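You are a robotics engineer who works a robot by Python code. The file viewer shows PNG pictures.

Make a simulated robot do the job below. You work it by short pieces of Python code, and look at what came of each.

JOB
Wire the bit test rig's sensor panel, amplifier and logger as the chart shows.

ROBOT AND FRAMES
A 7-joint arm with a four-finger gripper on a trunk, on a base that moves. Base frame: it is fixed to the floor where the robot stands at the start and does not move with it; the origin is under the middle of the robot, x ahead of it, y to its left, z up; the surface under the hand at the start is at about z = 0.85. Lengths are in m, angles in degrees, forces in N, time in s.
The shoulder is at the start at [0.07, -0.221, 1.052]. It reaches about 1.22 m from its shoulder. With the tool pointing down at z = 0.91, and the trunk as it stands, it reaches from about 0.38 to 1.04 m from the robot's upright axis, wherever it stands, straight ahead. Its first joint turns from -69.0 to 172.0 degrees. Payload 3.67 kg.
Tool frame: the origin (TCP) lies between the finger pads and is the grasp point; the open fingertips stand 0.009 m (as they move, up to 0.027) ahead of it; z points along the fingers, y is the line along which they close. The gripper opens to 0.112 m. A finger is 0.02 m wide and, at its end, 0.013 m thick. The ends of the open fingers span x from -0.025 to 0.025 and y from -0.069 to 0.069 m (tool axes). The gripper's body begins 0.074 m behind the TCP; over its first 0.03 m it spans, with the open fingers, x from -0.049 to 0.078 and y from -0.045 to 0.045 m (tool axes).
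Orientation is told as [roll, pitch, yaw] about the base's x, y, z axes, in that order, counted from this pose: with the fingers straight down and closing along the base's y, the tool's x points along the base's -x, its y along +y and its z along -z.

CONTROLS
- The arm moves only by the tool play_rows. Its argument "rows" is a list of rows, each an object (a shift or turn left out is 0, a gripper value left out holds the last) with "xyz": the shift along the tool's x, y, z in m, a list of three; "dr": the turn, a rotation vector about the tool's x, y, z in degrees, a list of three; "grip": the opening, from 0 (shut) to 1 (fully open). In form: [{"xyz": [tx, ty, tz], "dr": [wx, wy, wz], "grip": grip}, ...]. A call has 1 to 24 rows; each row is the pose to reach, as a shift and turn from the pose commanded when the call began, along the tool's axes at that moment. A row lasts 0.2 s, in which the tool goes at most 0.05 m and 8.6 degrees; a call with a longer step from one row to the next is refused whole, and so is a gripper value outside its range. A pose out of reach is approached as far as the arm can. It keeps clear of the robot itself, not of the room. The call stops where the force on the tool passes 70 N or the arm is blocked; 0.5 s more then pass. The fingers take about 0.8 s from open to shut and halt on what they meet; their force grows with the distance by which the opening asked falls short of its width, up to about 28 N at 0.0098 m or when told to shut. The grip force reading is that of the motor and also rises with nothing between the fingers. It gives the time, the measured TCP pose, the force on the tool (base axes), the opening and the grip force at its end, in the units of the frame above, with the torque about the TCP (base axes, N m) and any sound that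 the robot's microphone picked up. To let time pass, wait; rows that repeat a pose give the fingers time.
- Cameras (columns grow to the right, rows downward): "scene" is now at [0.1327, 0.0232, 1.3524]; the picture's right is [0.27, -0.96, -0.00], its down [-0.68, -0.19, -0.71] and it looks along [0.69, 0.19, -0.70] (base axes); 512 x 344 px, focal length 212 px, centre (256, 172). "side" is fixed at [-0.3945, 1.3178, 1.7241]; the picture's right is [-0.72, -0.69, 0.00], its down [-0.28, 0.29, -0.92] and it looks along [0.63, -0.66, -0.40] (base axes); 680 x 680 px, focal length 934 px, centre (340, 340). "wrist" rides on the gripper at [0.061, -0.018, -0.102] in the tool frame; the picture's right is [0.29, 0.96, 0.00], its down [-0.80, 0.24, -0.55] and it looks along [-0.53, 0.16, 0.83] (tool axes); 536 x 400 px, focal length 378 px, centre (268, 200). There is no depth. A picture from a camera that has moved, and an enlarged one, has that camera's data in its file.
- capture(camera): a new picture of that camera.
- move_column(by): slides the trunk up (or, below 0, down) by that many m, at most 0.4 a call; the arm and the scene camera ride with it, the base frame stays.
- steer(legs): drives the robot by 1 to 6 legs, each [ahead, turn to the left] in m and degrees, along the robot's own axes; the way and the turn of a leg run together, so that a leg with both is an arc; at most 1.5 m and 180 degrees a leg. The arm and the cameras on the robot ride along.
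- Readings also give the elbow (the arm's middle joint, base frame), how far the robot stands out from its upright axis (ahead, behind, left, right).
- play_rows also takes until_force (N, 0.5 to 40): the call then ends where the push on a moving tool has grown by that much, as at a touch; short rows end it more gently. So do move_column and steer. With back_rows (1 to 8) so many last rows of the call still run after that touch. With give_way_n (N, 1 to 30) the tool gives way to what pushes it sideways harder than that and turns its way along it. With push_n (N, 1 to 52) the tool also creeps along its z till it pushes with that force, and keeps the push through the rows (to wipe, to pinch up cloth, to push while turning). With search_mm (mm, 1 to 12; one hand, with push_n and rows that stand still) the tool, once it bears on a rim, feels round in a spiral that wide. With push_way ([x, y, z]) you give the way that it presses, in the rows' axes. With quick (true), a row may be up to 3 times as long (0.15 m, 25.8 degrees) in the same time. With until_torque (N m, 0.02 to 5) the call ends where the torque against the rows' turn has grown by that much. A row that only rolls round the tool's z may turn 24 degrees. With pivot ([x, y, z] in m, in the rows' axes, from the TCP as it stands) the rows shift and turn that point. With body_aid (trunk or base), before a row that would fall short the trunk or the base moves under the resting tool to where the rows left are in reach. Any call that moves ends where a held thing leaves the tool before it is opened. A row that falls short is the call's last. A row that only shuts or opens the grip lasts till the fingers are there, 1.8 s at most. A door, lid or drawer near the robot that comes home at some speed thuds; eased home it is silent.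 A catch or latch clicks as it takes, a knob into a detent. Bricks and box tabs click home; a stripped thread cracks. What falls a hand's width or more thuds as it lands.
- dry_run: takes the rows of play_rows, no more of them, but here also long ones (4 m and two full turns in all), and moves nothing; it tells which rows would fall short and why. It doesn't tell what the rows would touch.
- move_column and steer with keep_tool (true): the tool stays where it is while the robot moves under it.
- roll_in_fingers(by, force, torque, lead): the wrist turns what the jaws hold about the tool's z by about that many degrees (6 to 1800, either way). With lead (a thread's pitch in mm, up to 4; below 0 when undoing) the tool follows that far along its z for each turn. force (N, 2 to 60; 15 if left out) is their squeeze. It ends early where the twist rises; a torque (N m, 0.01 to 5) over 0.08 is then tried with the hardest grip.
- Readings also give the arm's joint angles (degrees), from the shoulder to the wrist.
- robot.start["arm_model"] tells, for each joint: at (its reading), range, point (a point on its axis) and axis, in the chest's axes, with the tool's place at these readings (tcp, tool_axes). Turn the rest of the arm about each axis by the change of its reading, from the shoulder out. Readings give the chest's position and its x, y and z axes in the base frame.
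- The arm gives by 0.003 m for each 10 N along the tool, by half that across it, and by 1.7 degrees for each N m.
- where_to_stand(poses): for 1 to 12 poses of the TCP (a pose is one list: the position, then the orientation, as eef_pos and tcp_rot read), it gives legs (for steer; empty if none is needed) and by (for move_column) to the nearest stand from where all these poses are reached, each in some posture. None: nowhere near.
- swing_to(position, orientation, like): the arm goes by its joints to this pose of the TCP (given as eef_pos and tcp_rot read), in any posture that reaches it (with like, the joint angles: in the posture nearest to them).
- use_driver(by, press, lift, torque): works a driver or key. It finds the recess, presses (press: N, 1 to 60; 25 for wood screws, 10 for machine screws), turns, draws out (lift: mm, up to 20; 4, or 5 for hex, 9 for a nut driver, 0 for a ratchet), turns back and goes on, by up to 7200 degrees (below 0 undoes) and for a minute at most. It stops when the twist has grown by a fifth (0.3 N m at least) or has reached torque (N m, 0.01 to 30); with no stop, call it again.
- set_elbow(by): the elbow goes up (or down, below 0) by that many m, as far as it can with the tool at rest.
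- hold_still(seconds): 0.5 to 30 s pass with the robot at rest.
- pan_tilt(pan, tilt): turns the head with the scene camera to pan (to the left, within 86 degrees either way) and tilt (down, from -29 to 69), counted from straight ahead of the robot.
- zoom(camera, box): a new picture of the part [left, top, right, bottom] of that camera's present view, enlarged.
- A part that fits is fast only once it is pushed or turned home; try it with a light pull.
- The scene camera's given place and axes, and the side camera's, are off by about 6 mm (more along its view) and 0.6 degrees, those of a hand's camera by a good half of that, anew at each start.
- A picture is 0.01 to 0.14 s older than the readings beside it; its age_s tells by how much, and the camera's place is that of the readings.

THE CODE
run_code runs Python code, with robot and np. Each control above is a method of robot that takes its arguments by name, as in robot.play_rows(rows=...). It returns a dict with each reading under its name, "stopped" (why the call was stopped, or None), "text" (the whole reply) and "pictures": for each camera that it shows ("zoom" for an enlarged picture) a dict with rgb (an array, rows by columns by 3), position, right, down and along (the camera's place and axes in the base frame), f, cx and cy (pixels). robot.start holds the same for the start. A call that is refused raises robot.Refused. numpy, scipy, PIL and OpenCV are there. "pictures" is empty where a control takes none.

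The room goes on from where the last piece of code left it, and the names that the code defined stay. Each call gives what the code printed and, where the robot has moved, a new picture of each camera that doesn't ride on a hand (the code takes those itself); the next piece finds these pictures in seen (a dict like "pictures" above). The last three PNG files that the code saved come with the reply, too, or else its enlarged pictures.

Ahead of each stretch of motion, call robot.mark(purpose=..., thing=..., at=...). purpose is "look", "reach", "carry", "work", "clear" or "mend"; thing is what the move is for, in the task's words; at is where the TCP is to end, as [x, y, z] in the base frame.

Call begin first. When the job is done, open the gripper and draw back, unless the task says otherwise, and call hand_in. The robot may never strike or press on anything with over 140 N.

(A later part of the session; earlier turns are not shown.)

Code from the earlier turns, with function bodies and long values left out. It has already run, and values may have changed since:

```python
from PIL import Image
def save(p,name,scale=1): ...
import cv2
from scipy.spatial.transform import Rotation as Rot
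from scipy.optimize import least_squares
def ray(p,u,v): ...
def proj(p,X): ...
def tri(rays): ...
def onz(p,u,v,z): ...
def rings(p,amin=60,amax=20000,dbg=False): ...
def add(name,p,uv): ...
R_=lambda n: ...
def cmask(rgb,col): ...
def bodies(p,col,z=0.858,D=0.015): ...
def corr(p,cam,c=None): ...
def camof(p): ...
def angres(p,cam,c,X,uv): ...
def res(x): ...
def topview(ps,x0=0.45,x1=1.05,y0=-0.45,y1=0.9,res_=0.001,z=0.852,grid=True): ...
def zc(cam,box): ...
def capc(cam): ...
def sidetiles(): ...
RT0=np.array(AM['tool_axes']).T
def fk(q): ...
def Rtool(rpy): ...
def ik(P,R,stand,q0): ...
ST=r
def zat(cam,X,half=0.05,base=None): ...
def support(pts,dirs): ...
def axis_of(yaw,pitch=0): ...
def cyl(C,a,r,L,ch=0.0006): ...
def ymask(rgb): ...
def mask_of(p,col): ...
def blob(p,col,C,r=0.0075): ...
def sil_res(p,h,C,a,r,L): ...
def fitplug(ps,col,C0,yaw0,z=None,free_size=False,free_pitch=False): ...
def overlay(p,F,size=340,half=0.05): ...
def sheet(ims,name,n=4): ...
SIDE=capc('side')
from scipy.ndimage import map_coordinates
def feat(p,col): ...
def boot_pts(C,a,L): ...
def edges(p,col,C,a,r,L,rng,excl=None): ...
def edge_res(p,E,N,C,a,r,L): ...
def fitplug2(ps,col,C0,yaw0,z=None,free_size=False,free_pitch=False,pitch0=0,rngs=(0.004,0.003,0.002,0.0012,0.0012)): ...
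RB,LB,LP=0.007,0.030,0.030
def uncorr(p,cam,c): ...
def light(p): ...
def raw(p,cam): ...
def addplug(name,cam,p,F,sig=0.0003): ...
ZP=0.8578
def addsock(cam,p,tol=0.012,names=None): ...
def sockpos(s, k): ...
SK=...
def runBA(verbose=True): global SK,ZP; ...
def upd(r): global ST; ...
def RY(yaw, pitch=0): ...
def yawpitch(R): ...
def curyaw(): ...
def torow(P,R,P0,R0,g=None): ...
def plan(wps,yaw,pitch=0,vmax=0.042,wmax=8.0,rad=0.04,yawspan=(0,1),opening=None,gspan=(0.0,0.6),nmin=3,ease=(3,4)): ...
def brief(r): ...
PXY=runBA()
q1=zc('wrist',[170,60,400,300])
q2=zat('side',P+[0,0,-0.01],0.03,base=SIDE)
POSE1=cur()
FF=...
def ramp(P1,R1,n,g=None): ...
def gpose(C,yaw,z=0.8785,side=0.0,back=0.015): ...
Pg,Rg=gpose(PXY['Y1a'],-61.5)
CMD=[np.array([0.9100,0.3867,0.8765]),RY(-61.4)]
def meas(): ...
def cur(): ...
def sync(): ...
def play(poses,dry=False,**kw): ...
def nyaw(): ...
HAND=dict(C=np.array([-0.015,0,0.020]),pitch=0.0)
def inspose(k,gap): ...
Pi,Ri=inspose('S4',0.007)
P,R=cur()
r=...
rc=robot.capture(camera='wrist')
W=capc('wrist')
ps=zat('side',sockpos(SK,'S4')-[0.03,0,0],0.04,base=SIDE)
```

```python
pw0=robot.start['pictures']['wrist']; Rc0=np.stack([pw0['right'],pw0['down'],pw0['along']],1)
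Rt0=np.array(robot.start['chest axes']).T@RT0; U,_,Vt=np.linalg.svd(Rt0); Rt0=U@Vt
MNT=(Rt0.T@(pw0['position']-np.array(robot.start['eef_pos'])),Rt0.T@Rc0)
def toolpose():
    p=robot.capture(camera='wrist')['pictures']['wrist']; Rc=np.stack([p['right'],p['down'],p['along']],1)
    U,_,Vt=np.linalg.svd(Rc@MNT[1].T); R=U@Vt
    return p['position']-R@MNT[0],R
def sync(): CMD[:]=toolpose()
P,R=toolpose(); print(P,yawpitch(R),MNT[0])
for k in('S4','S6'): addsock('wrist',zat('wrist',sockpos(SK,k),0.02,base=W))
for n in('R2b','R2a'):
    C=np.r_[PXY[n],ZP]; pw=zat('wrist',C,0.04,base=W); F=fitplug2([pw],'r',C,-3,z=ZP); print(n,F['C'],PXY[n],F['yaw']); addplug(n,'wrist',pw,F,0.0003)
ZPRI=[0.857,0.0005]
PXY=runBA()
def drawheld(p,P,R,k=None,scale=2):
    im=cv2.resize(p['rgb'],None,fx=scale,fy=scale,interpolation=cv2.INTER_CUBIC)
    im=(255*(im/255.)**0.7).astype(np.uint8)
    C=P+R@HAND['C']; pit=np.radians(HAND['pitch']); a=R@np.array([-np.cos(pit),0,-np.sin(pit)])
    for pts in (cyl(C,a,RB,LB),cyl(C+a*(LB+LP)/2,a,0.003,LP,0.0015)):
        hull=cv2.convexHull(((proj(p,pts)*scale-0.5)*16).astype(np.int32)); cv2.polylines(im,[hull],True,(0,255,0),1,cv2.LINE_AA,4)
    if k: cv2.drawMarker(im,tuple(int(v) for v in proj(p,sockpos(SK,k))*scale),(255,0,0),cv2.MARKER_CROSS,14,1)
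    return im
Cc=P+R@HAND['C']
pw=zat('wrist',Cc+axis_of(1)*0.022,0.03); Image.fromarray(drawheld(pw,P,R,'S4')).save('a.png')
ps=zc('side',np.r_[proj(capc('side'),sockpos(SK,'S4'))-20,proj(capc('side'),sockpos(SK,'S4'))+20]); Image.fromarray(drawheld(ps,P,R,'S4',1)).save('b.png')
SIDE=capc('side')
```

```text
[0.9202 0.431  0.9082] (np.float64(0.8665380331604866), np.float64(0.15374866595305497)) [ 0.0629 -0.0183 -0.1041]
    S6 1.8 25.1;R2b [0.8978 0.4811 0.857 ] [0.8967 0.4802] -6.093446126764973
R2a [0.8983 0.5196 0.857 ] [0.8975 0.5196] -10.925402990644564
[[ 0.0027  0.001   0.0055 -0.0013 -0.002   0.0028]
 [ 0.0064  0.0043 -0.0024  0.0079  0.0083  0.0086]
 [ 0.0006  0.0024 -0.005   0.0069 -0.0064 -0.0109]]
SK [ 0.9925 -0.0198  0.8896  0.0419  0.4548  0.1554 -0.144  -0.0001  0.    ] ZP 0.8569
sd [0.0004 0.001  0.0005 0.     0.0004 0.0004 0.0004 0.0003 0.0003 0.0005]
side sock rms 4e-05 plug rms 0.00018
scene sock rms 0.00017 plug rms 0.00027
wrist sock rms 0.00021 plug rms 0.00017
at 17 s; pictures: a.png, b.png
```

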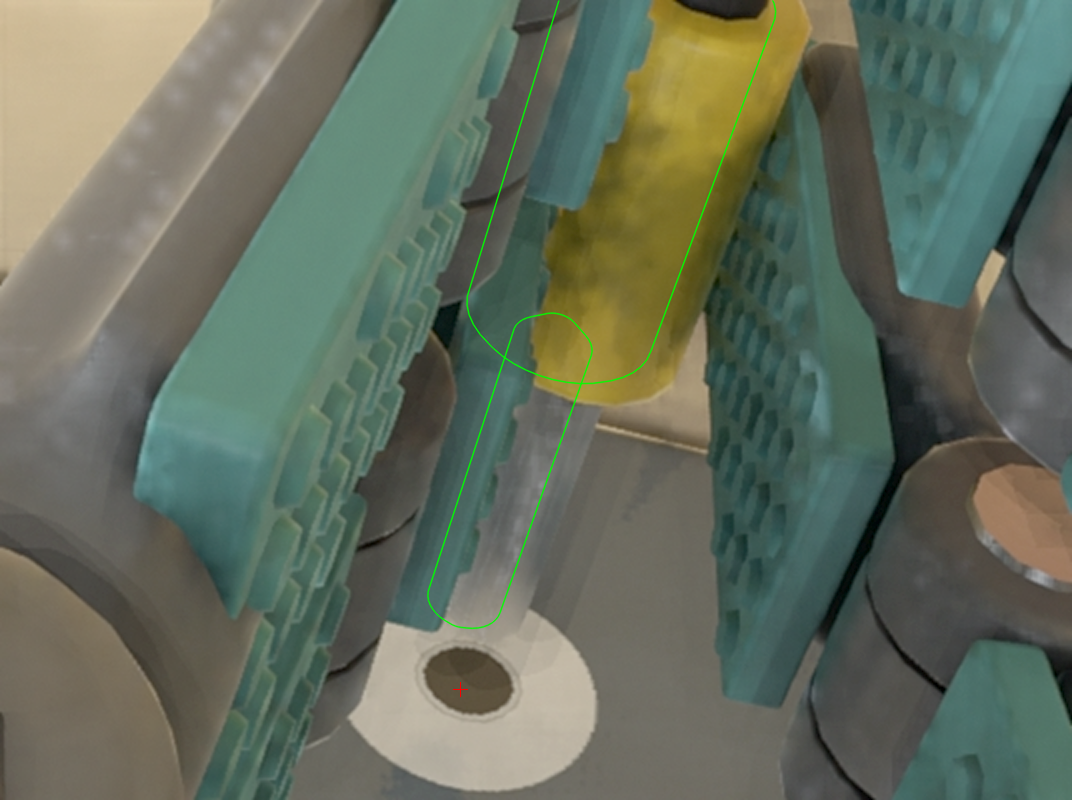

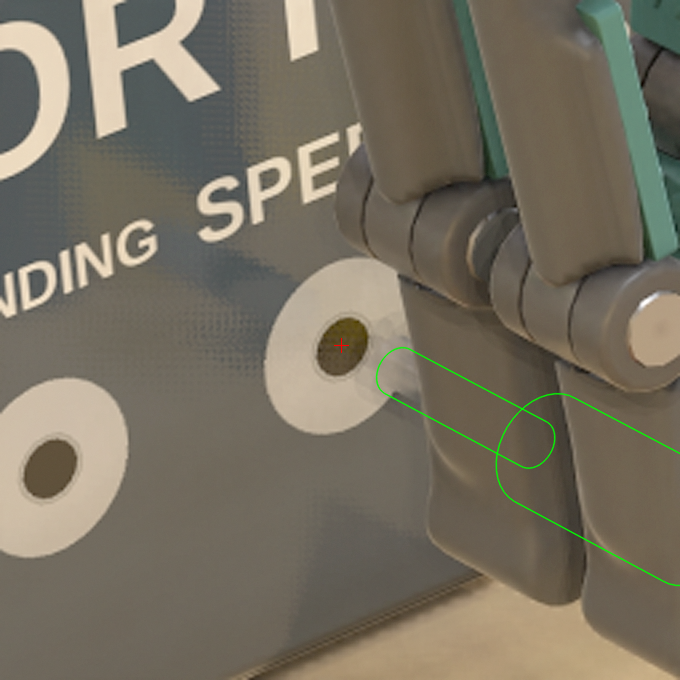

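```python
print(ST['pictures'].keys())
for i in range(3):
    rc=robot.capture(camera='wrist'); p=rc['pictures']['wrist']; print(p['position'],p['along'],p['age_s'])
print(rc['text'])
print(ST['eef_pos'],ST['tcp_rot'])
if 'wrist' in ST['pictures']:
    p=ST['pictures']['wrist']; Pm,Rm=meas(); print('mount from last reply',Rm.T@(p['position']-Pm))
print('W1',POSE1[1].T@(uncorr(q1,'wrist',np.array([-0.0001,0.0032,-0.0045,0.0081,-0.0062,-0.0114]))['position']-POSE1[0]))
q3=zc('wrist',[170,60,400,300]); save(q3,'a.png',2.4)
q4=zat('side',P+[0,0,-0.0],0.03,base=SIDE); save(q4,'b.png',1.5)
```

```text
dict_keys([])
[0.8573 0.412  1.0122] [ 0.5312  0.1648 -0.8312] 0.125
[0.8573 0.412  1.0122] [ 0.5312  0.1648 -0.8312] 0.125
[0.8573 0.412  1.0122] [ 0.5312  0.1648 -0.8312] 0.125
taken
[0.9198, 0.4317, 0.9102] [-0.1, -0.3, 0.8]
W1 [ 0.062  -0.0202 -0.1014]
at 17 s; pictures: a.png, b.png
```

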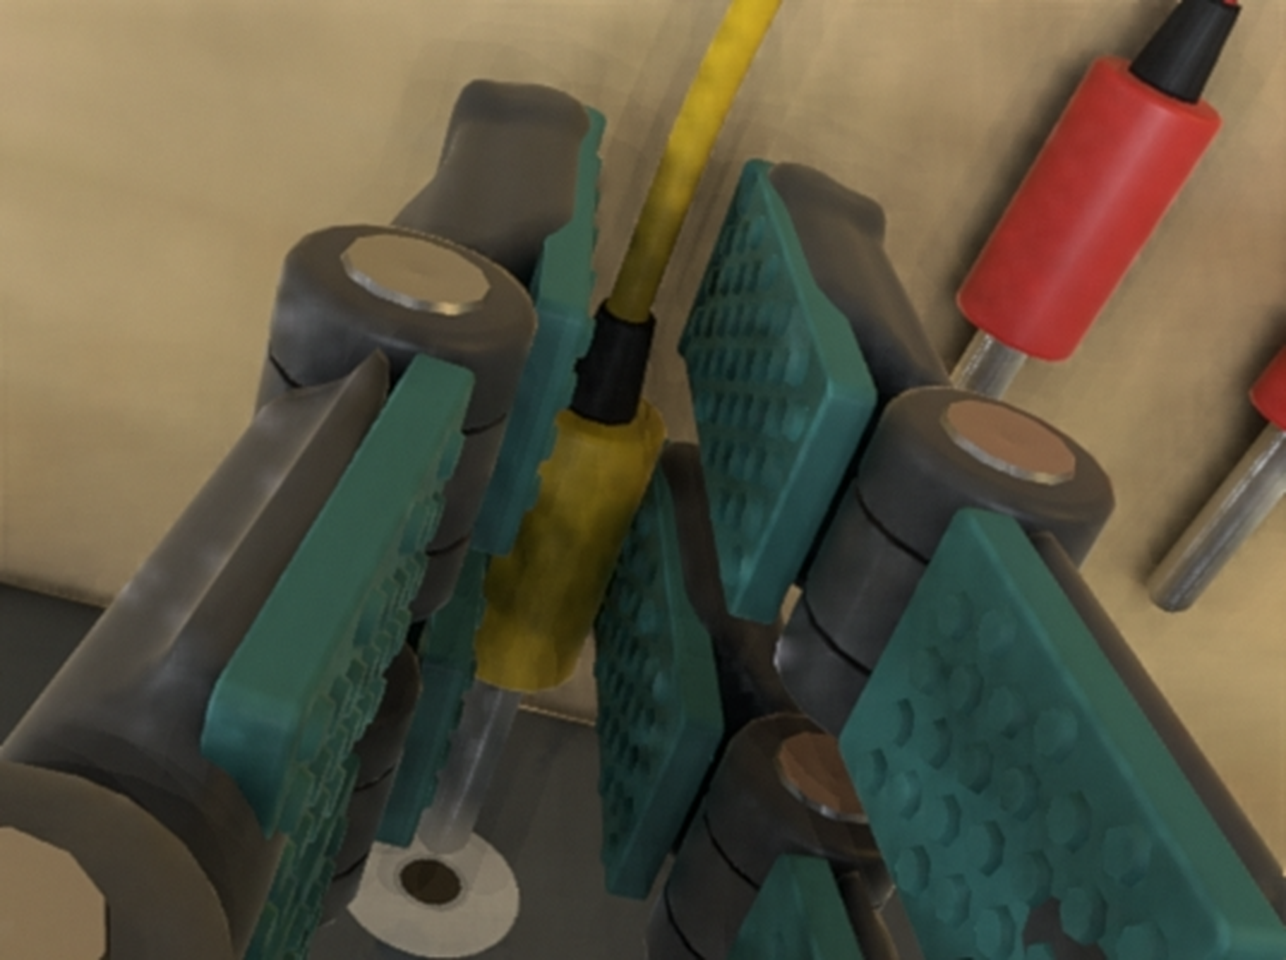

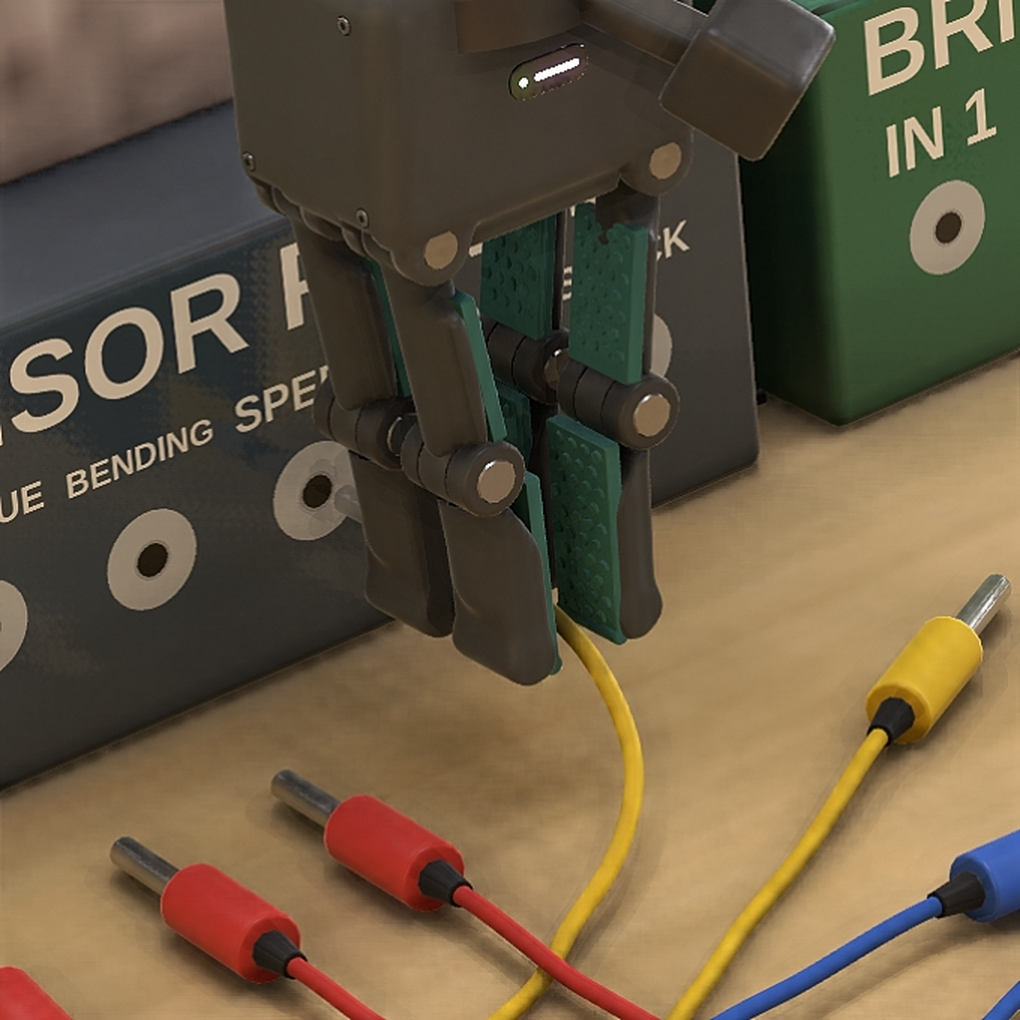

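```python
robot.mark(purpose='work',thing='push yellow plug into SENSOR SPEED',at=list(inspose('S4',-0.03)[0]))
r=upd(robot.play_rows(rows=[{'xyz':[0,0,0]}]*3,push_n=18,search_mm=3,push_way=[-1,0,0])); print(r['text'])
print(toolpose()[0],inspose('S4',-0.03)[0])
W=capc('wrist'); save(W,'a.png',2)
ps=zat('side',sockpos(SK,'S4')-[0.02,0,0],0.04,base=SIDE); save(ps,'b.png',1.3)
```

```text
clock: 25.9
eef_pos: [0.9574, 0.433, 0.9111]
tcp_rot: [-0.6, 2.0, 1.1]
ft_force: [-4.9, 0.0, 1.2]
mean force: [-5.07, -0.55, -0.95]
ft_torque: [-0.01, -0.14, 0.02]
opening: 0.0145
gripper_force: 27.8
joint angles: [131.9, 7.1, -1.3, 75.6, -4.0, -58.1, 29.8]
elbow: [0.6072, 0.2194, 1.3687]
joints allow a turn about the tool's z of: [170.0, -230.0]
the tool went since the first touch: [0.012, 0.0002, 0.0014]
trunk travel left (down, up): [-0.5, 0.34]
robot x, y, heading: [0.0467, 0.1852, 35.0]
stands out: [0.952, 0.28, 0.3, 0.365]
chest position: [0.0481, 0.1812, 1.0523]
chest axes: [[0.8205, 0.5717, 0.0], [-0.5717, 0.8205, 0.0], [0.0, 0.0, 1.0]]
head pan, tilt: [-34.9, 36.1]
heard: snap
stopped in row 3: it sank and bears again, or is held from two sides; the commanded pose is now the measured one
[0.9578 0.4325 0.9093] [0.9572 0.4332 0.9096]
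at 26 s; pictures: scene, side, a.png, b.png
```

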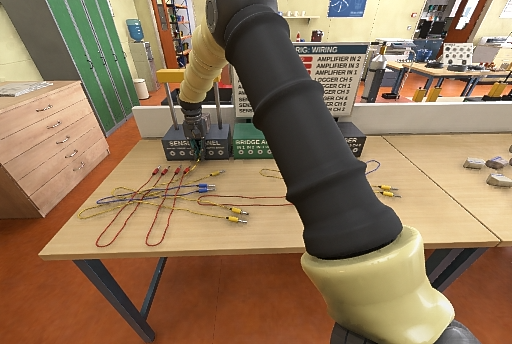

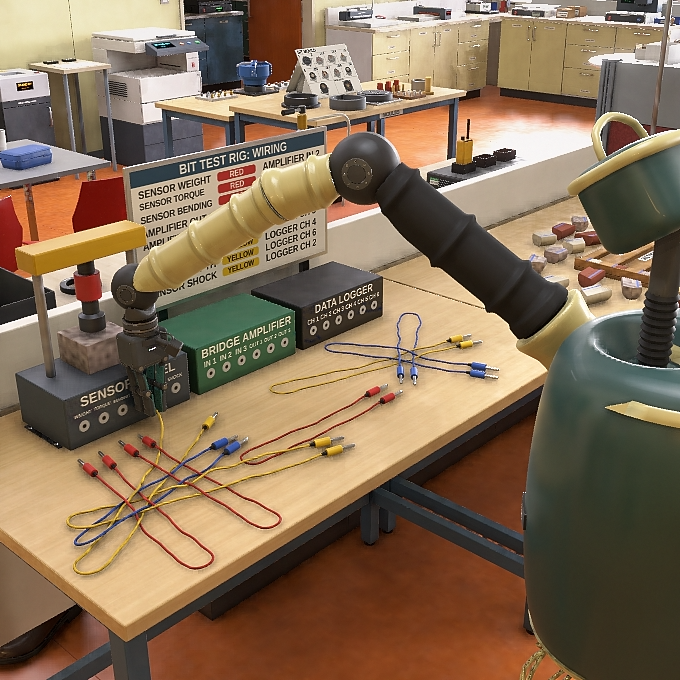

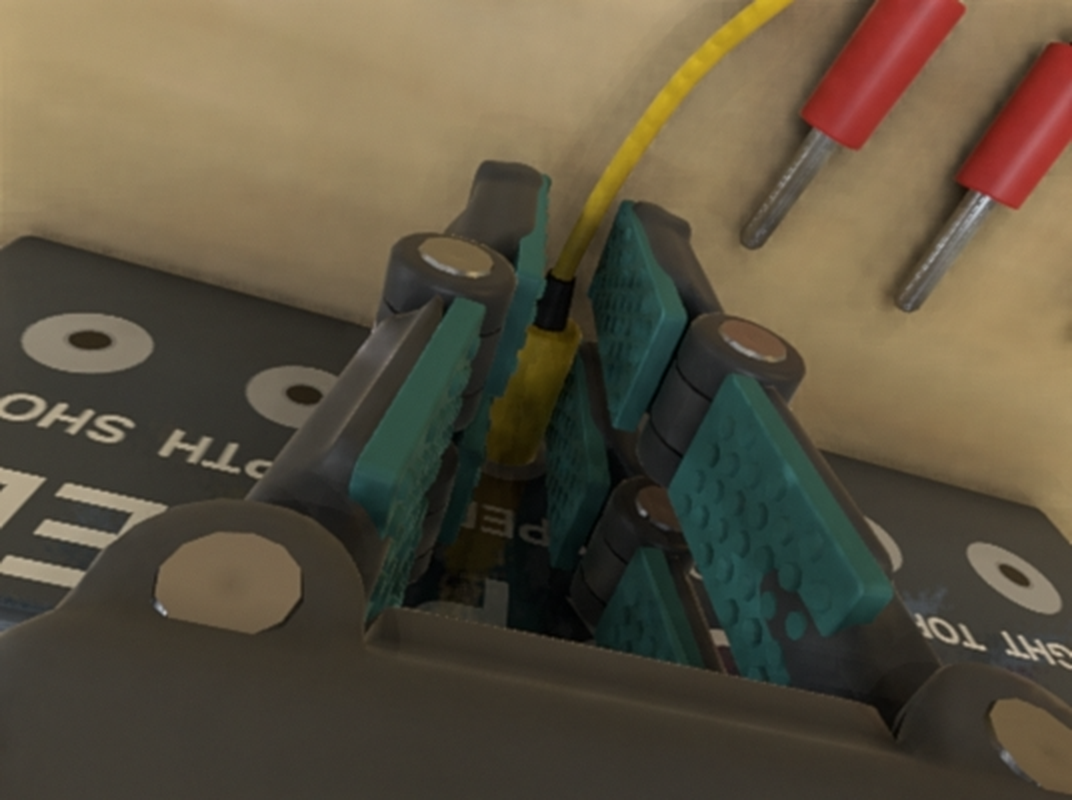

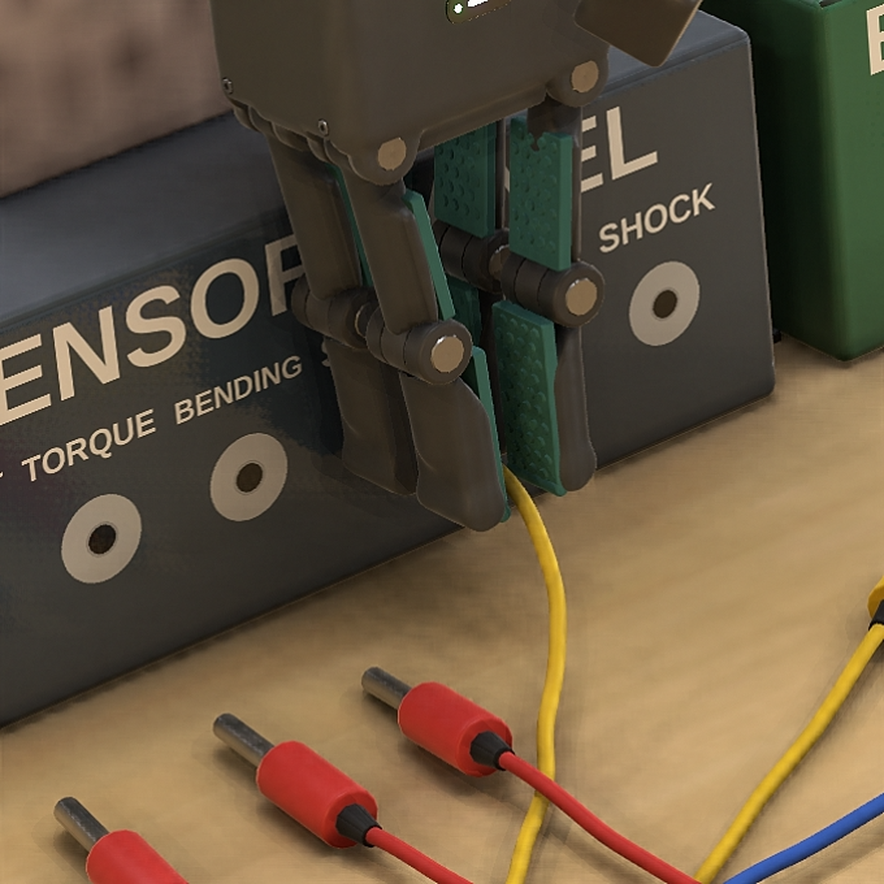

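```python
sync()
def locate(col,C0,yaw0,cams=('side','scene'),name='a.png',free_pitch=None,z='table',rngs=(0.006,0.004,0.003,0.002,0.0012,0.0012),pitch0=0):
    C0=np.r_[C0[:2],ZP if len(C0)<3 else C0[2]]
    ps=[zat(c,C0,0.05) for c in cams]
    fp=len(cams)>1 if free_pitch is None else free_pitch
    F=fitplug2(ps,col,C0,yaw0,z=ZP if z=='table' else z,free_pitch=fp,rngs=rngs,pitch0=pitch0)
    print(col,F['C'],'yaw %.1f pitch %.1f rms %.2f'%(F['yaw'],F['pitch'],F['rms']),F['n'])
    sheet([overlay(p,F,450,0.05) for p in ps],name,len(ps)); F.pop('H')
    return F
F=locate('y',PXY['Y1b'],-61)
```

```text
y [0.8765 0.361  0.8569] yaw -61.5 pitch 1.2 rms 0.04 [79, 66]
at 26 s; pictures: a.png
```

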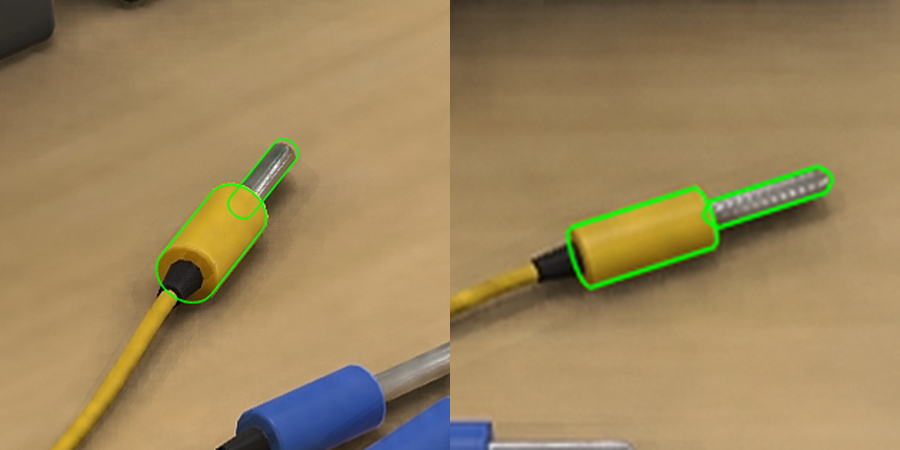

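```python
MNT=(np.array([0.0623,-0.019,-0.1022]),MNT[1])
def bestpose():
    P1,R1=toolpose(); P2,R2=meas()
    return (P1+P2)/2,R1@Rot.from_rotvec(Rot.from_matrix(R1.T@R2).as_rotvec()*0.4).as_matrix()
def sync(): CMD[:]=bestpose()
sync()
def release(thing,opening=0.026):
    robot.mark(purpose='clear',thing=thing,at=list(cur()[0]))
    r=upd(robot.play_rows(rows=[{'grip':opening/0.112}])); brief(r)
def reach(F,thing,yaw=None,opening=0.027,side=0.0,zc_=0.945,back=0.015,z=0.878,via=None,stop_above=None,**kw):
    yaw=F['yaw'] if yaw is None else yaw
    Pg,Rg=gpose(F['C'],yaw,z,side,back); P,R=cur()
    robot.mark(purpose='reach',thing=thing,at=list(Pg))
    d=Pg-P; d[2]=0
    w=[[P[0]-0.012,P[1],zc_]]+(via or [])+[[Pg[0],Pg[1],zc_],[Pg[0],Pg[1],stop_above or Pg[2]]]
    W_=np.array([P]+w); L=np.linalg.norm(np.diff(W_,axis=0),axis=1); T=L.sum()
    span=(0.028/T,1-(0.035 if not stop_above else 0.005)/T)
    pp=plan(w,yaw,rad=0.03,yawspan=span,opening=opening,gspan=(0.3,0.6),ease=(3,6),**kw)
    return play(pp)
def close():
    r=upd(robot.play_rows(rows=[{'grip':0.0}])); brief(r); return r
def handview(name='b.png'):
    p=zc('wrist',[170,60,400,300]); im=(255*(p['rgb']/255.)**0.75).astype(np.uint8)
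    Image.fromarray(im).resize((804,600),Image.LANCZOS).save(name)
release('yellow plug in SENSOR SPEED')
r=reach(F,'yellow lead, second plug (for LOGGER CH 4)')
P,R=bestpose(); print(P,cur()[0],'plug in tool',R.T@(F['C']-P))
if not r['stopped'] and abs(r['ft_force'][2])<5: close()
P,R=bestpose(); print(P,'plug in tool',R.T@(F['C']-P))
handview('a.png'); save(zat('side',sockpos(SK,'S4')-[0.04,0.02,0],0.07),'b.png')
```

```text
t 27.3 pos [0.9573, 0.4319, 0.9098] rot [-0.5, 1.9, 1.2] F [0.2, -0.8, -0.1] T [0.0, -0.02, 0.02] open 0.0257 gf 0.1 stop None
    mean force: [-1.03, 0.43, -0.34] | joint angles: [131.9, 7.2, -1.3, 75.6, -4.0, -58.0, 29.8] | joints allow a turn about the tool's z of: [170.0, -230.0]
t 30.5 pos [0.8708, 0.3719, 0.8774] rot [-0.3, 0.2, -61.7] F [-0.8, -0.1, 0.7] T [-0.03, -0.02, 0.01] open 0.0257 gf 0.0 stop None
    joint angles: [138.3, -3.9, -14.1, 96.4, 17.6, -45.0, 75.7] | joints allow a turn about the tool's z of: [80.0, -310.0]
[0.87   0.3724 0.8779] [0.8697 0.3744 0.878 ] plug in tool [-0.0132  0.0003  0.0209]
t 31.0 pos [0.8711, 0.3719, 0.8769] rot [-0.3, 0.2, -61.7] F [-0.1, -0.1, 0.0] T [0.01, 0.03, -0.01] open 0.0144 gf 26.9 stop None
    mean force: [-0.58, 0.39, -0.06] | joint angles: [138.3, -3.9, -14.1, 96.4, 17.6, -44.9, 75.7] | joints allow a turn about the tool's z of: [80.0, -310.0]
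[0.8703 0.3723 0.8774] plug in tool [-0.013   0.0001  0.0205]
at 31 s; pictures: scene, side, a.png, b.png
```

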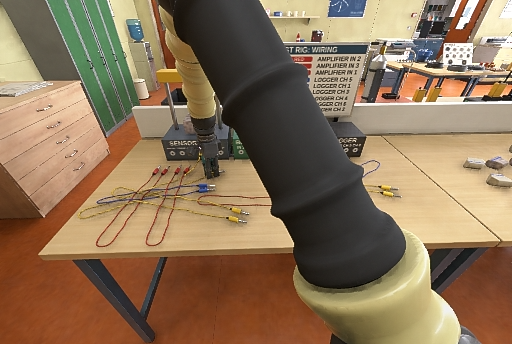

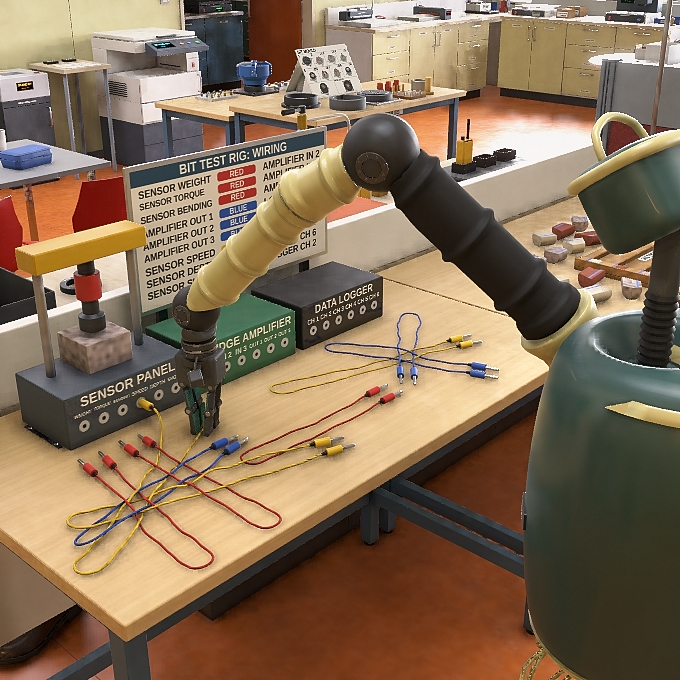

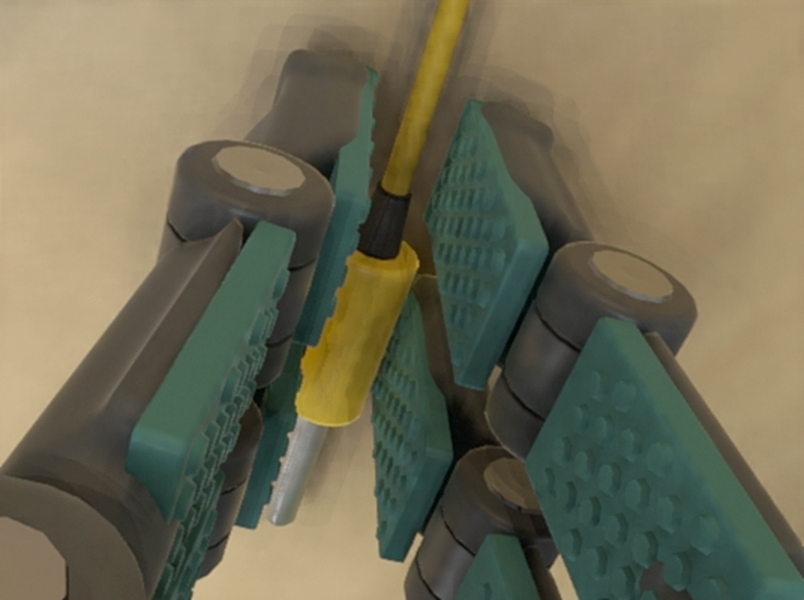

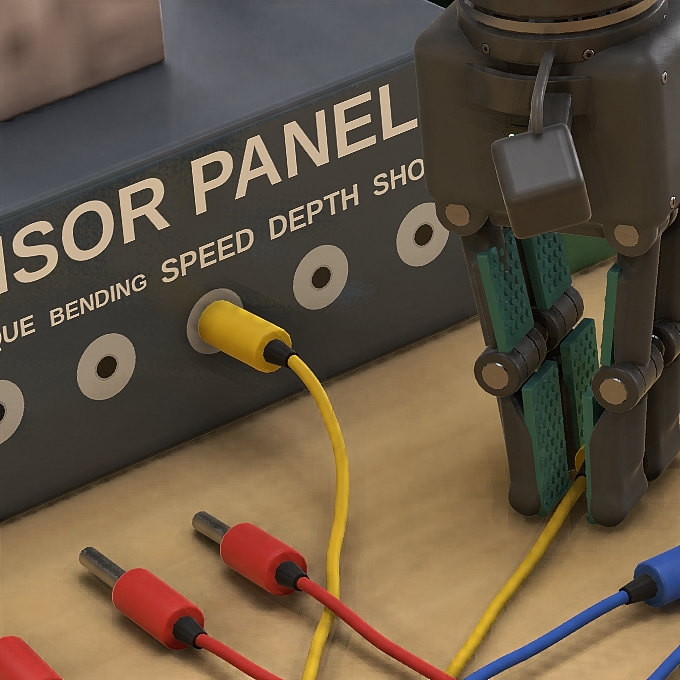

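```python
def sethand(F):
    P,R=bestpose(); c=R.T@(F['C']-P); HAND['C']=np.array([c[0],0,c[2]]); HAND['pitch']=0.0
    CMD[:]=P,R; print('hand',HAND)
def carry(k,thing,via,yawspan=(0.3,0.92),vmax=0.032,gap=0.007,rad=0.05,**kw):
    Pi,Ri=inspose(k,gap)
    robot.mark(purpose='carry',thing=thing,at=list(inspose(k,-0.03)[0]))
    return play(plan(via+[Pi-[0.012,0,-0.001],Pi],nyaw(),-HAND['pitch'],vmax=vmax,wmax=7.5,rad=rad,yawspan=yawspan,ease=(3,5),**kw))
def aimview(k):
    P,R=bestpose(); print('pose',P,np.round(yawpitch(R),1),'want',inspose(k,0.007)[0])
    Cc=P+R@HAND['C']
    pw=zat('wrist',Cc+axis_of(1)*0.02,0.03); A=drawheld(pw,P,R,k,1.5)
    uv=proj(capc('side'),sockpos(SK,k)); ps=zc('side',np.r_[uv-[14,16],uv+[22,20]]); B=drawheld(ps,P,R,k,600/680)
    Image.fromarray(np.hstack([A,B[:600]])).save('a.png'); return pw,ps
def top(name='c.png',**kw): Image.fromarray(topview(sidetiles(),**kw)).save(name)
sethand(F); P,R=cur()
r=carry('L4','yellow lead, second plug to LOGGER CH 4',[[P[0]+0.004,P[1]-0.01,0.925],[0.895,0.2,0.93],[0.89,-0.15,0.92]],yawspan=(0.6,0.96))
pw,ps=aimview('L4'); top()
```

```text
hand {'C': array([-0.013 ,  0.    ,  0.0205]), 'pitch': 0.0}
t 37.0 pos [0.9345, -0.1646, 0.911] rot [-0.2, -0.1, 1.0] F [-0.6, 0.8, -1.3] T [0.03, -0.04, 0.0] open 0.0144 gf 27.4 stop None
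    joint angles: [159.1, 34.6, -39.7, 94.5, -14.4, -47.5, -6.2] | joints allow a turn about the tool's z of: [230.0, -180.0]
pose [ 0.9337 -0.1643  0.9114] [1.  0.1] want [ 0.9342 -0.1662  0.9101]
at 40 s; pictures: scene, side, a.png, c.png
```

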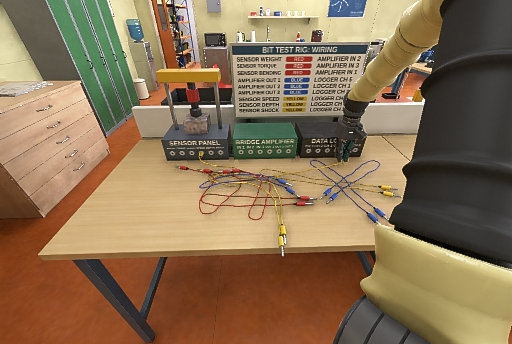

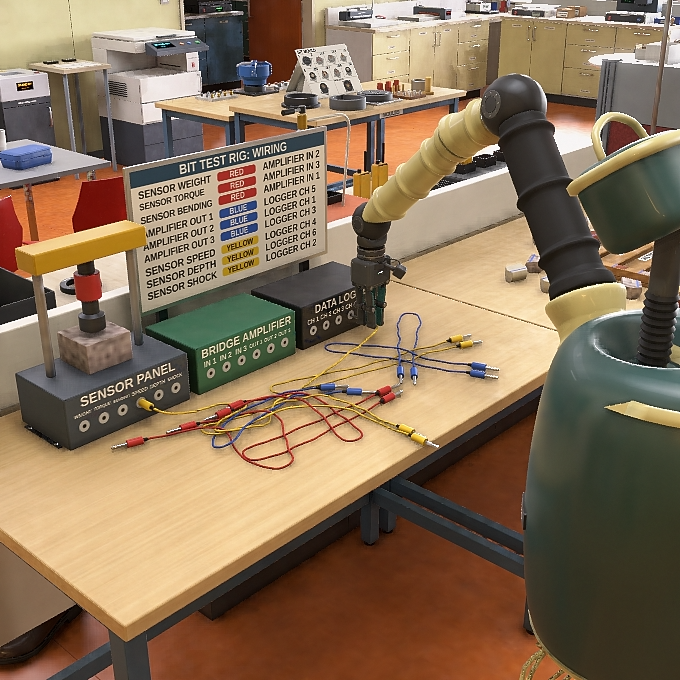

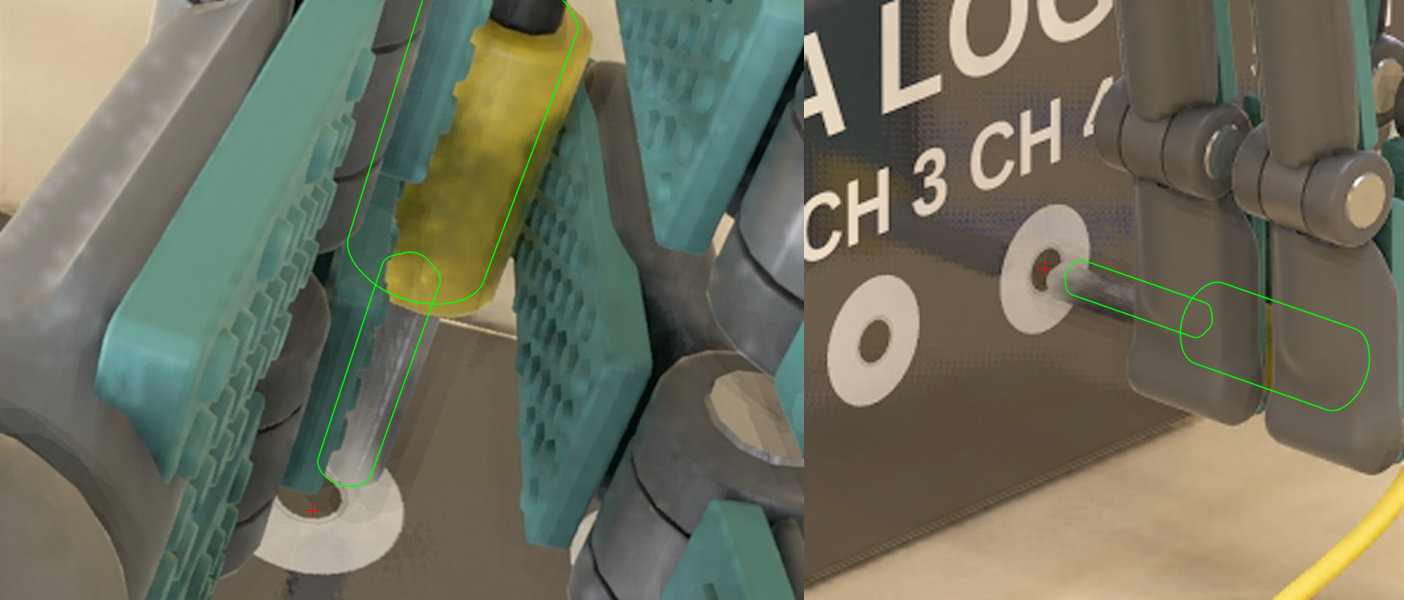

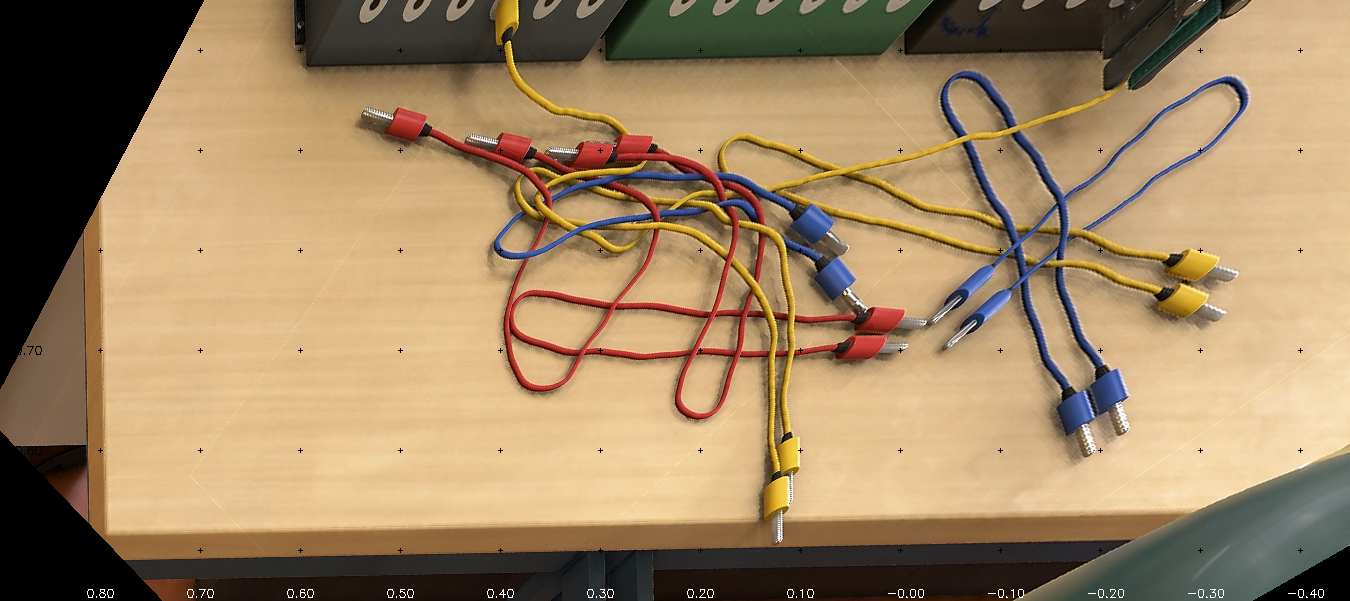

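```python
def fit_held(pw,col,free_yaw=False):
    P,R=toolpose(); x=np.array([HAND['C'][0],0.001,0.0]); pit=np.radians(HAND['pitch'])
    def geo(x):
        yw=np.radians(x[2]*1000 if free_yaw else HYAW)
        return P+R@np.array([x[0],x[1],HAND['C'][2]]),R@np.array([-np.cos(pit)*np.cos(yw),np.sin(yw),-np.sin(pit)])
    for rng in(0.004,0.003,0.002,0.001,0.001):
        C,a=geo(x); E,N=edges(pw,col,C,a,RB,LB,rng)
        left=proj(pw,C-R[:,1]*0.005)-proj(pw,C); left/=np.linalg.norm(left); k=N@left<0.25; E,N=E[k],N[k]
        x=least_squares(lambda x:np.r_[edge_res(pw,E,N,*geo(x),RB,LB),x[2]*1e-3]/(rng/6),x,x_scale=0.001,loss='cauchy').x
    e=edge_res(pw,E,N,*geo(x),RB,LB)
    return x,geo(x),len(E),np.median(np.abs(e))
RR=0.011
def fit_ring(p,k,free_r=False):
    X0=sockpos(SK,k); a=axis_of(nyaw()); e1=np.cross([0,0,1.],a); e2=np.array([0,0,1.])
    g=cv2.GaussianBlur(p['rgb'].min(2).astype(np.float32),(0,0),1.0); g=np.log(g+8)
    th=np.arange(90)*np.pi/45; U=np.outer(np.cos(th),e1)+np.outer(np.sin(th),e2); x=np.array([0,0,RR])
    for rng in(0.004,0.0025,0.0015,0.001):
        X=X0+e1*x[0]+e2*x[1]; d=np.arange(-rng,rng,0.00005)
        uv=proj(p,X+U[:,None]*(x[2]+d)[None,:,None])-0.5; V=map_coordinates(g,[uv[...,1],uv[...,0]],order=1,mode='nearest')
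        w=5; gr=np.zeros_like(V); gr[:,w:-w]=V[:,:-2*w]-V[:,2*w:]; j=gr.argmax(1); gm=gr.max(1); ok=gm>0.5*np.percentile(gm,80)
        Q=(np.c_[np.cos(th),np.sin(th)]*(x[2]+d[j])[:,None]+x[:2])[ok]
        x=least_squares(lambda x:np.r_[np.linalg.norm(Q-x[:2],axis=1)-x[2],(x[2]-RR)*(0 if free_r else 30)]/(rng/8),x,x_scale=0.001,loss='cauchy').x
    e=np.abs(np.linalg.norm(Q-x[:2],axis=1)-x[2])
    return X0+e1*x[0]+e2*x[1],x,int((e<0.0002).sum())
HYAW=0
for fy in(False,True):
    x,(C,a),n,e=fit_held(pw,'y',fy); print(x,n,e)
print(fit_ring(pw,'L4',True)); print(fit_ring(ps,'L4',True)); print(fit_ring(ps,'L3',True))
Wn=zat('wrist',sockpos(SK,'L6'),0.02); print(fit_ring(Wn,'L6',True))
def drawgeo(p,C,a,X=None,scale=1.5):
    im=cv2.resize(p['rgb'],None,fx=scale,fy=scale,interpolation=cv2.INTER_CUBIC); im=(255*(im/255.)**0.7).astype(np.uint8)
    for pts in (cyl(C,a,RB,LB),cyl(C+a*(LB+LP)/2,a,0.003,LP,0.0015)):
        hull=cv2.convexHull(((proj(p,pts)*scale-0.5)*16).astype(np.int32)); cv2.polylines(im,[hull],True,(0,255,0),1,cv2.LINE_AA,4)
    if X is not None: cv2.drawMarker(im,tuple(int(v) for v in proj(p,X)*scale),(255,0,0),cv2.MARKER_CROSS,14,1)
    return im
x0_,(C0_,a0_),_,_=fit_held(pw,'y',False)
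Image.fromarray(np.hstack([drawgeo(pw,C0_,a0_,fit_ring(pw,'L4')[0]),drawgeo(pw,C,a,fit_ring(pw,'L4')[0])])).save('a.png')
```

```text
[-0.0143  0.0013  0.    ] 39 0.00013268871132246472
[-0.0144  0.0012 -0.0007] 40 8.048030805379915e-05
(array([ 0.9992, -0.1657,  0.8877]), array([-0.0008, -0.002 ,  0.0113]), 40)
(array([ 0.9992, -0.165 ,  0.8895]), array([-0.0001, -0.0001,  0.0112]), 82)
(array([ 0.9983, -0.1231,  0.8895]), array([-0.0001, -0.0001,  0.0112]), 90)
(array([ 1.0009, -0.2506,  0.8877]), array([-0.0018, -0.0019,  0.0113]), 90)
at 44 s; pictures: a.png
```

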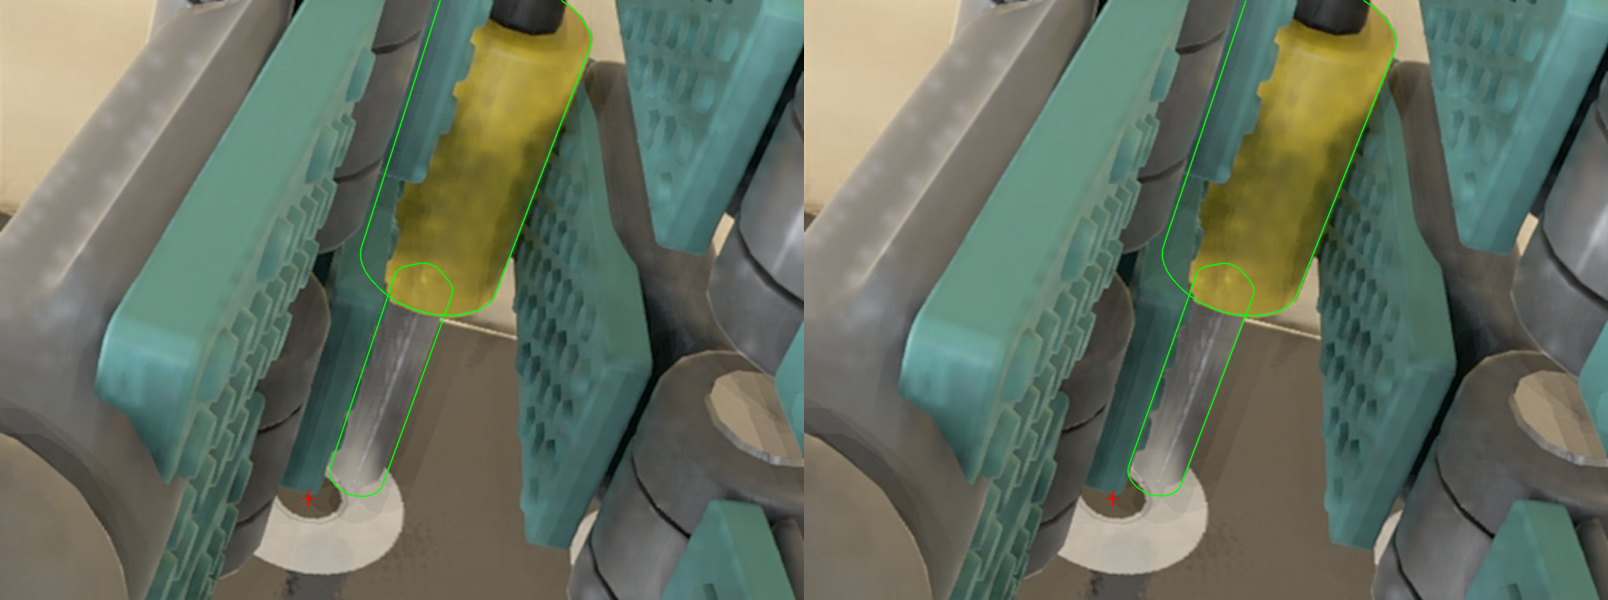

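```python
RR=0.0112; HYAW=-0.7
def aim(k,col,show=True):
    P,R=bestpose(); Pt,Rt=toolpose()
    pw=zat('wrist',Pt+Rt@HAND['C']+axis_of(1)*0.016,0.032)
    x,(C,a),n,e=fit_held(pw,col); Xh,xr,nr=fit_ring(pw,k)
    o=pw['position']; S=sockpos(SK,k); Xz=o+(Xh-o)*(S[2]-o[2])/(Xh[2]-o[2])
    an=axis_of(nyaw()); e1=np.cross([0,0,1.],an)
    A=C+a*((Xz-C)@an)/(a@an); dy=(Xz-A)@e1
    hx=x[0]+0.0007
    pit=np.radians(HAND['pitch']); ab=R@np.array([-np.cos(pit),0,-np.sin(pit)]); Cb=P+R@np.array([hx,0,HAND['C'][2]])
    tip=Cb+ab*(LB/2+LP); dz=S[2]-tip[2]; gap=(S-tip)@an
    print('held',x[:2],n,'%.2f'%(e*1000),'ring',xr[:2],nr,'| dy %.4f (model %.4f) dz %.4f gap %.4f'%(dy,(S-tip)@e1,dz,gap),'yaw/pitch',np.round(yawpitch(R),1))
    if show:
        uv=proj(capc('side'),S); ps=zc('side',np.r_[uv-[14,16],uv+[22,20]])
        Image.fromarray(np.hstack([drawgeo(pw,C,a,Xh,1.5),drawgeo(ps,Cb,ab,S,600/680)[:600]])).save('a.png')
    return dict(dy=dy,dz=dz,gap=gap,k=k,hx=hx,n=n,nr=nr)
def insert(A,thing,over=0.003,force=18,dz=None,dy=None):
    sync(); P,R=cur(); an=axis_of(nyaw()); e1=np.cross([0,0,1.],an)
    c=e1*(A['dy'] if dy is None else dy)+np.array([0,0,A['dz'] if dz is None else dz]); D=A['gap']+LP+over
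    robot.mark(purpose='work',thing=thing,at=list(P+c+an*(D-over)))
    first=max(0.0,min(0.003,A['gap']-0.003)); n=int(np.ceil((D-first)/0.0048))
    pp=[(P+c+an*first,R,None)]+[(P+c+an*(first+(D-first)*(i+1)/n),R,None) for i in range(n)]+[(P+c+an*D,R,None)]
    r=play(pp,until_force=force)
    P1,R1=bestpose(); print('went %.4f of %.4f'%((P1-P)@an,D-over))
    return r
A=aim('L4','y')
r=insert(A,'push yellow plug into LOGGER CH 4')
handview('b.png')
```

```text
held [-0.0145  0.0012] 42 0.08 ring [-0.0007 -0.0019] 37 | dy -0.0034 (model -0.0016) dz -0.0014 gap 0.0066 yaw/pitch [1.  0.1]
t 51.5 pos [0.9693, -0.1672, 0.9105] rot [-0.2, 0.2, 0.8] F [-11.9, -1.3, 1.4] T [-0.02, 0.15, -0.05] open 0.0144 gf 28.1 stop None
    joint angles: [155.5, 36.5, -37.2, 88.1, -13.8, -50.9, -6.5] | joints allow a turn about the tool's z of: [230.0, -180.0] | heard: snap
went 0.0346 of 0.0366
at 52 s; pictures: scene, side, a.png, b.png
```

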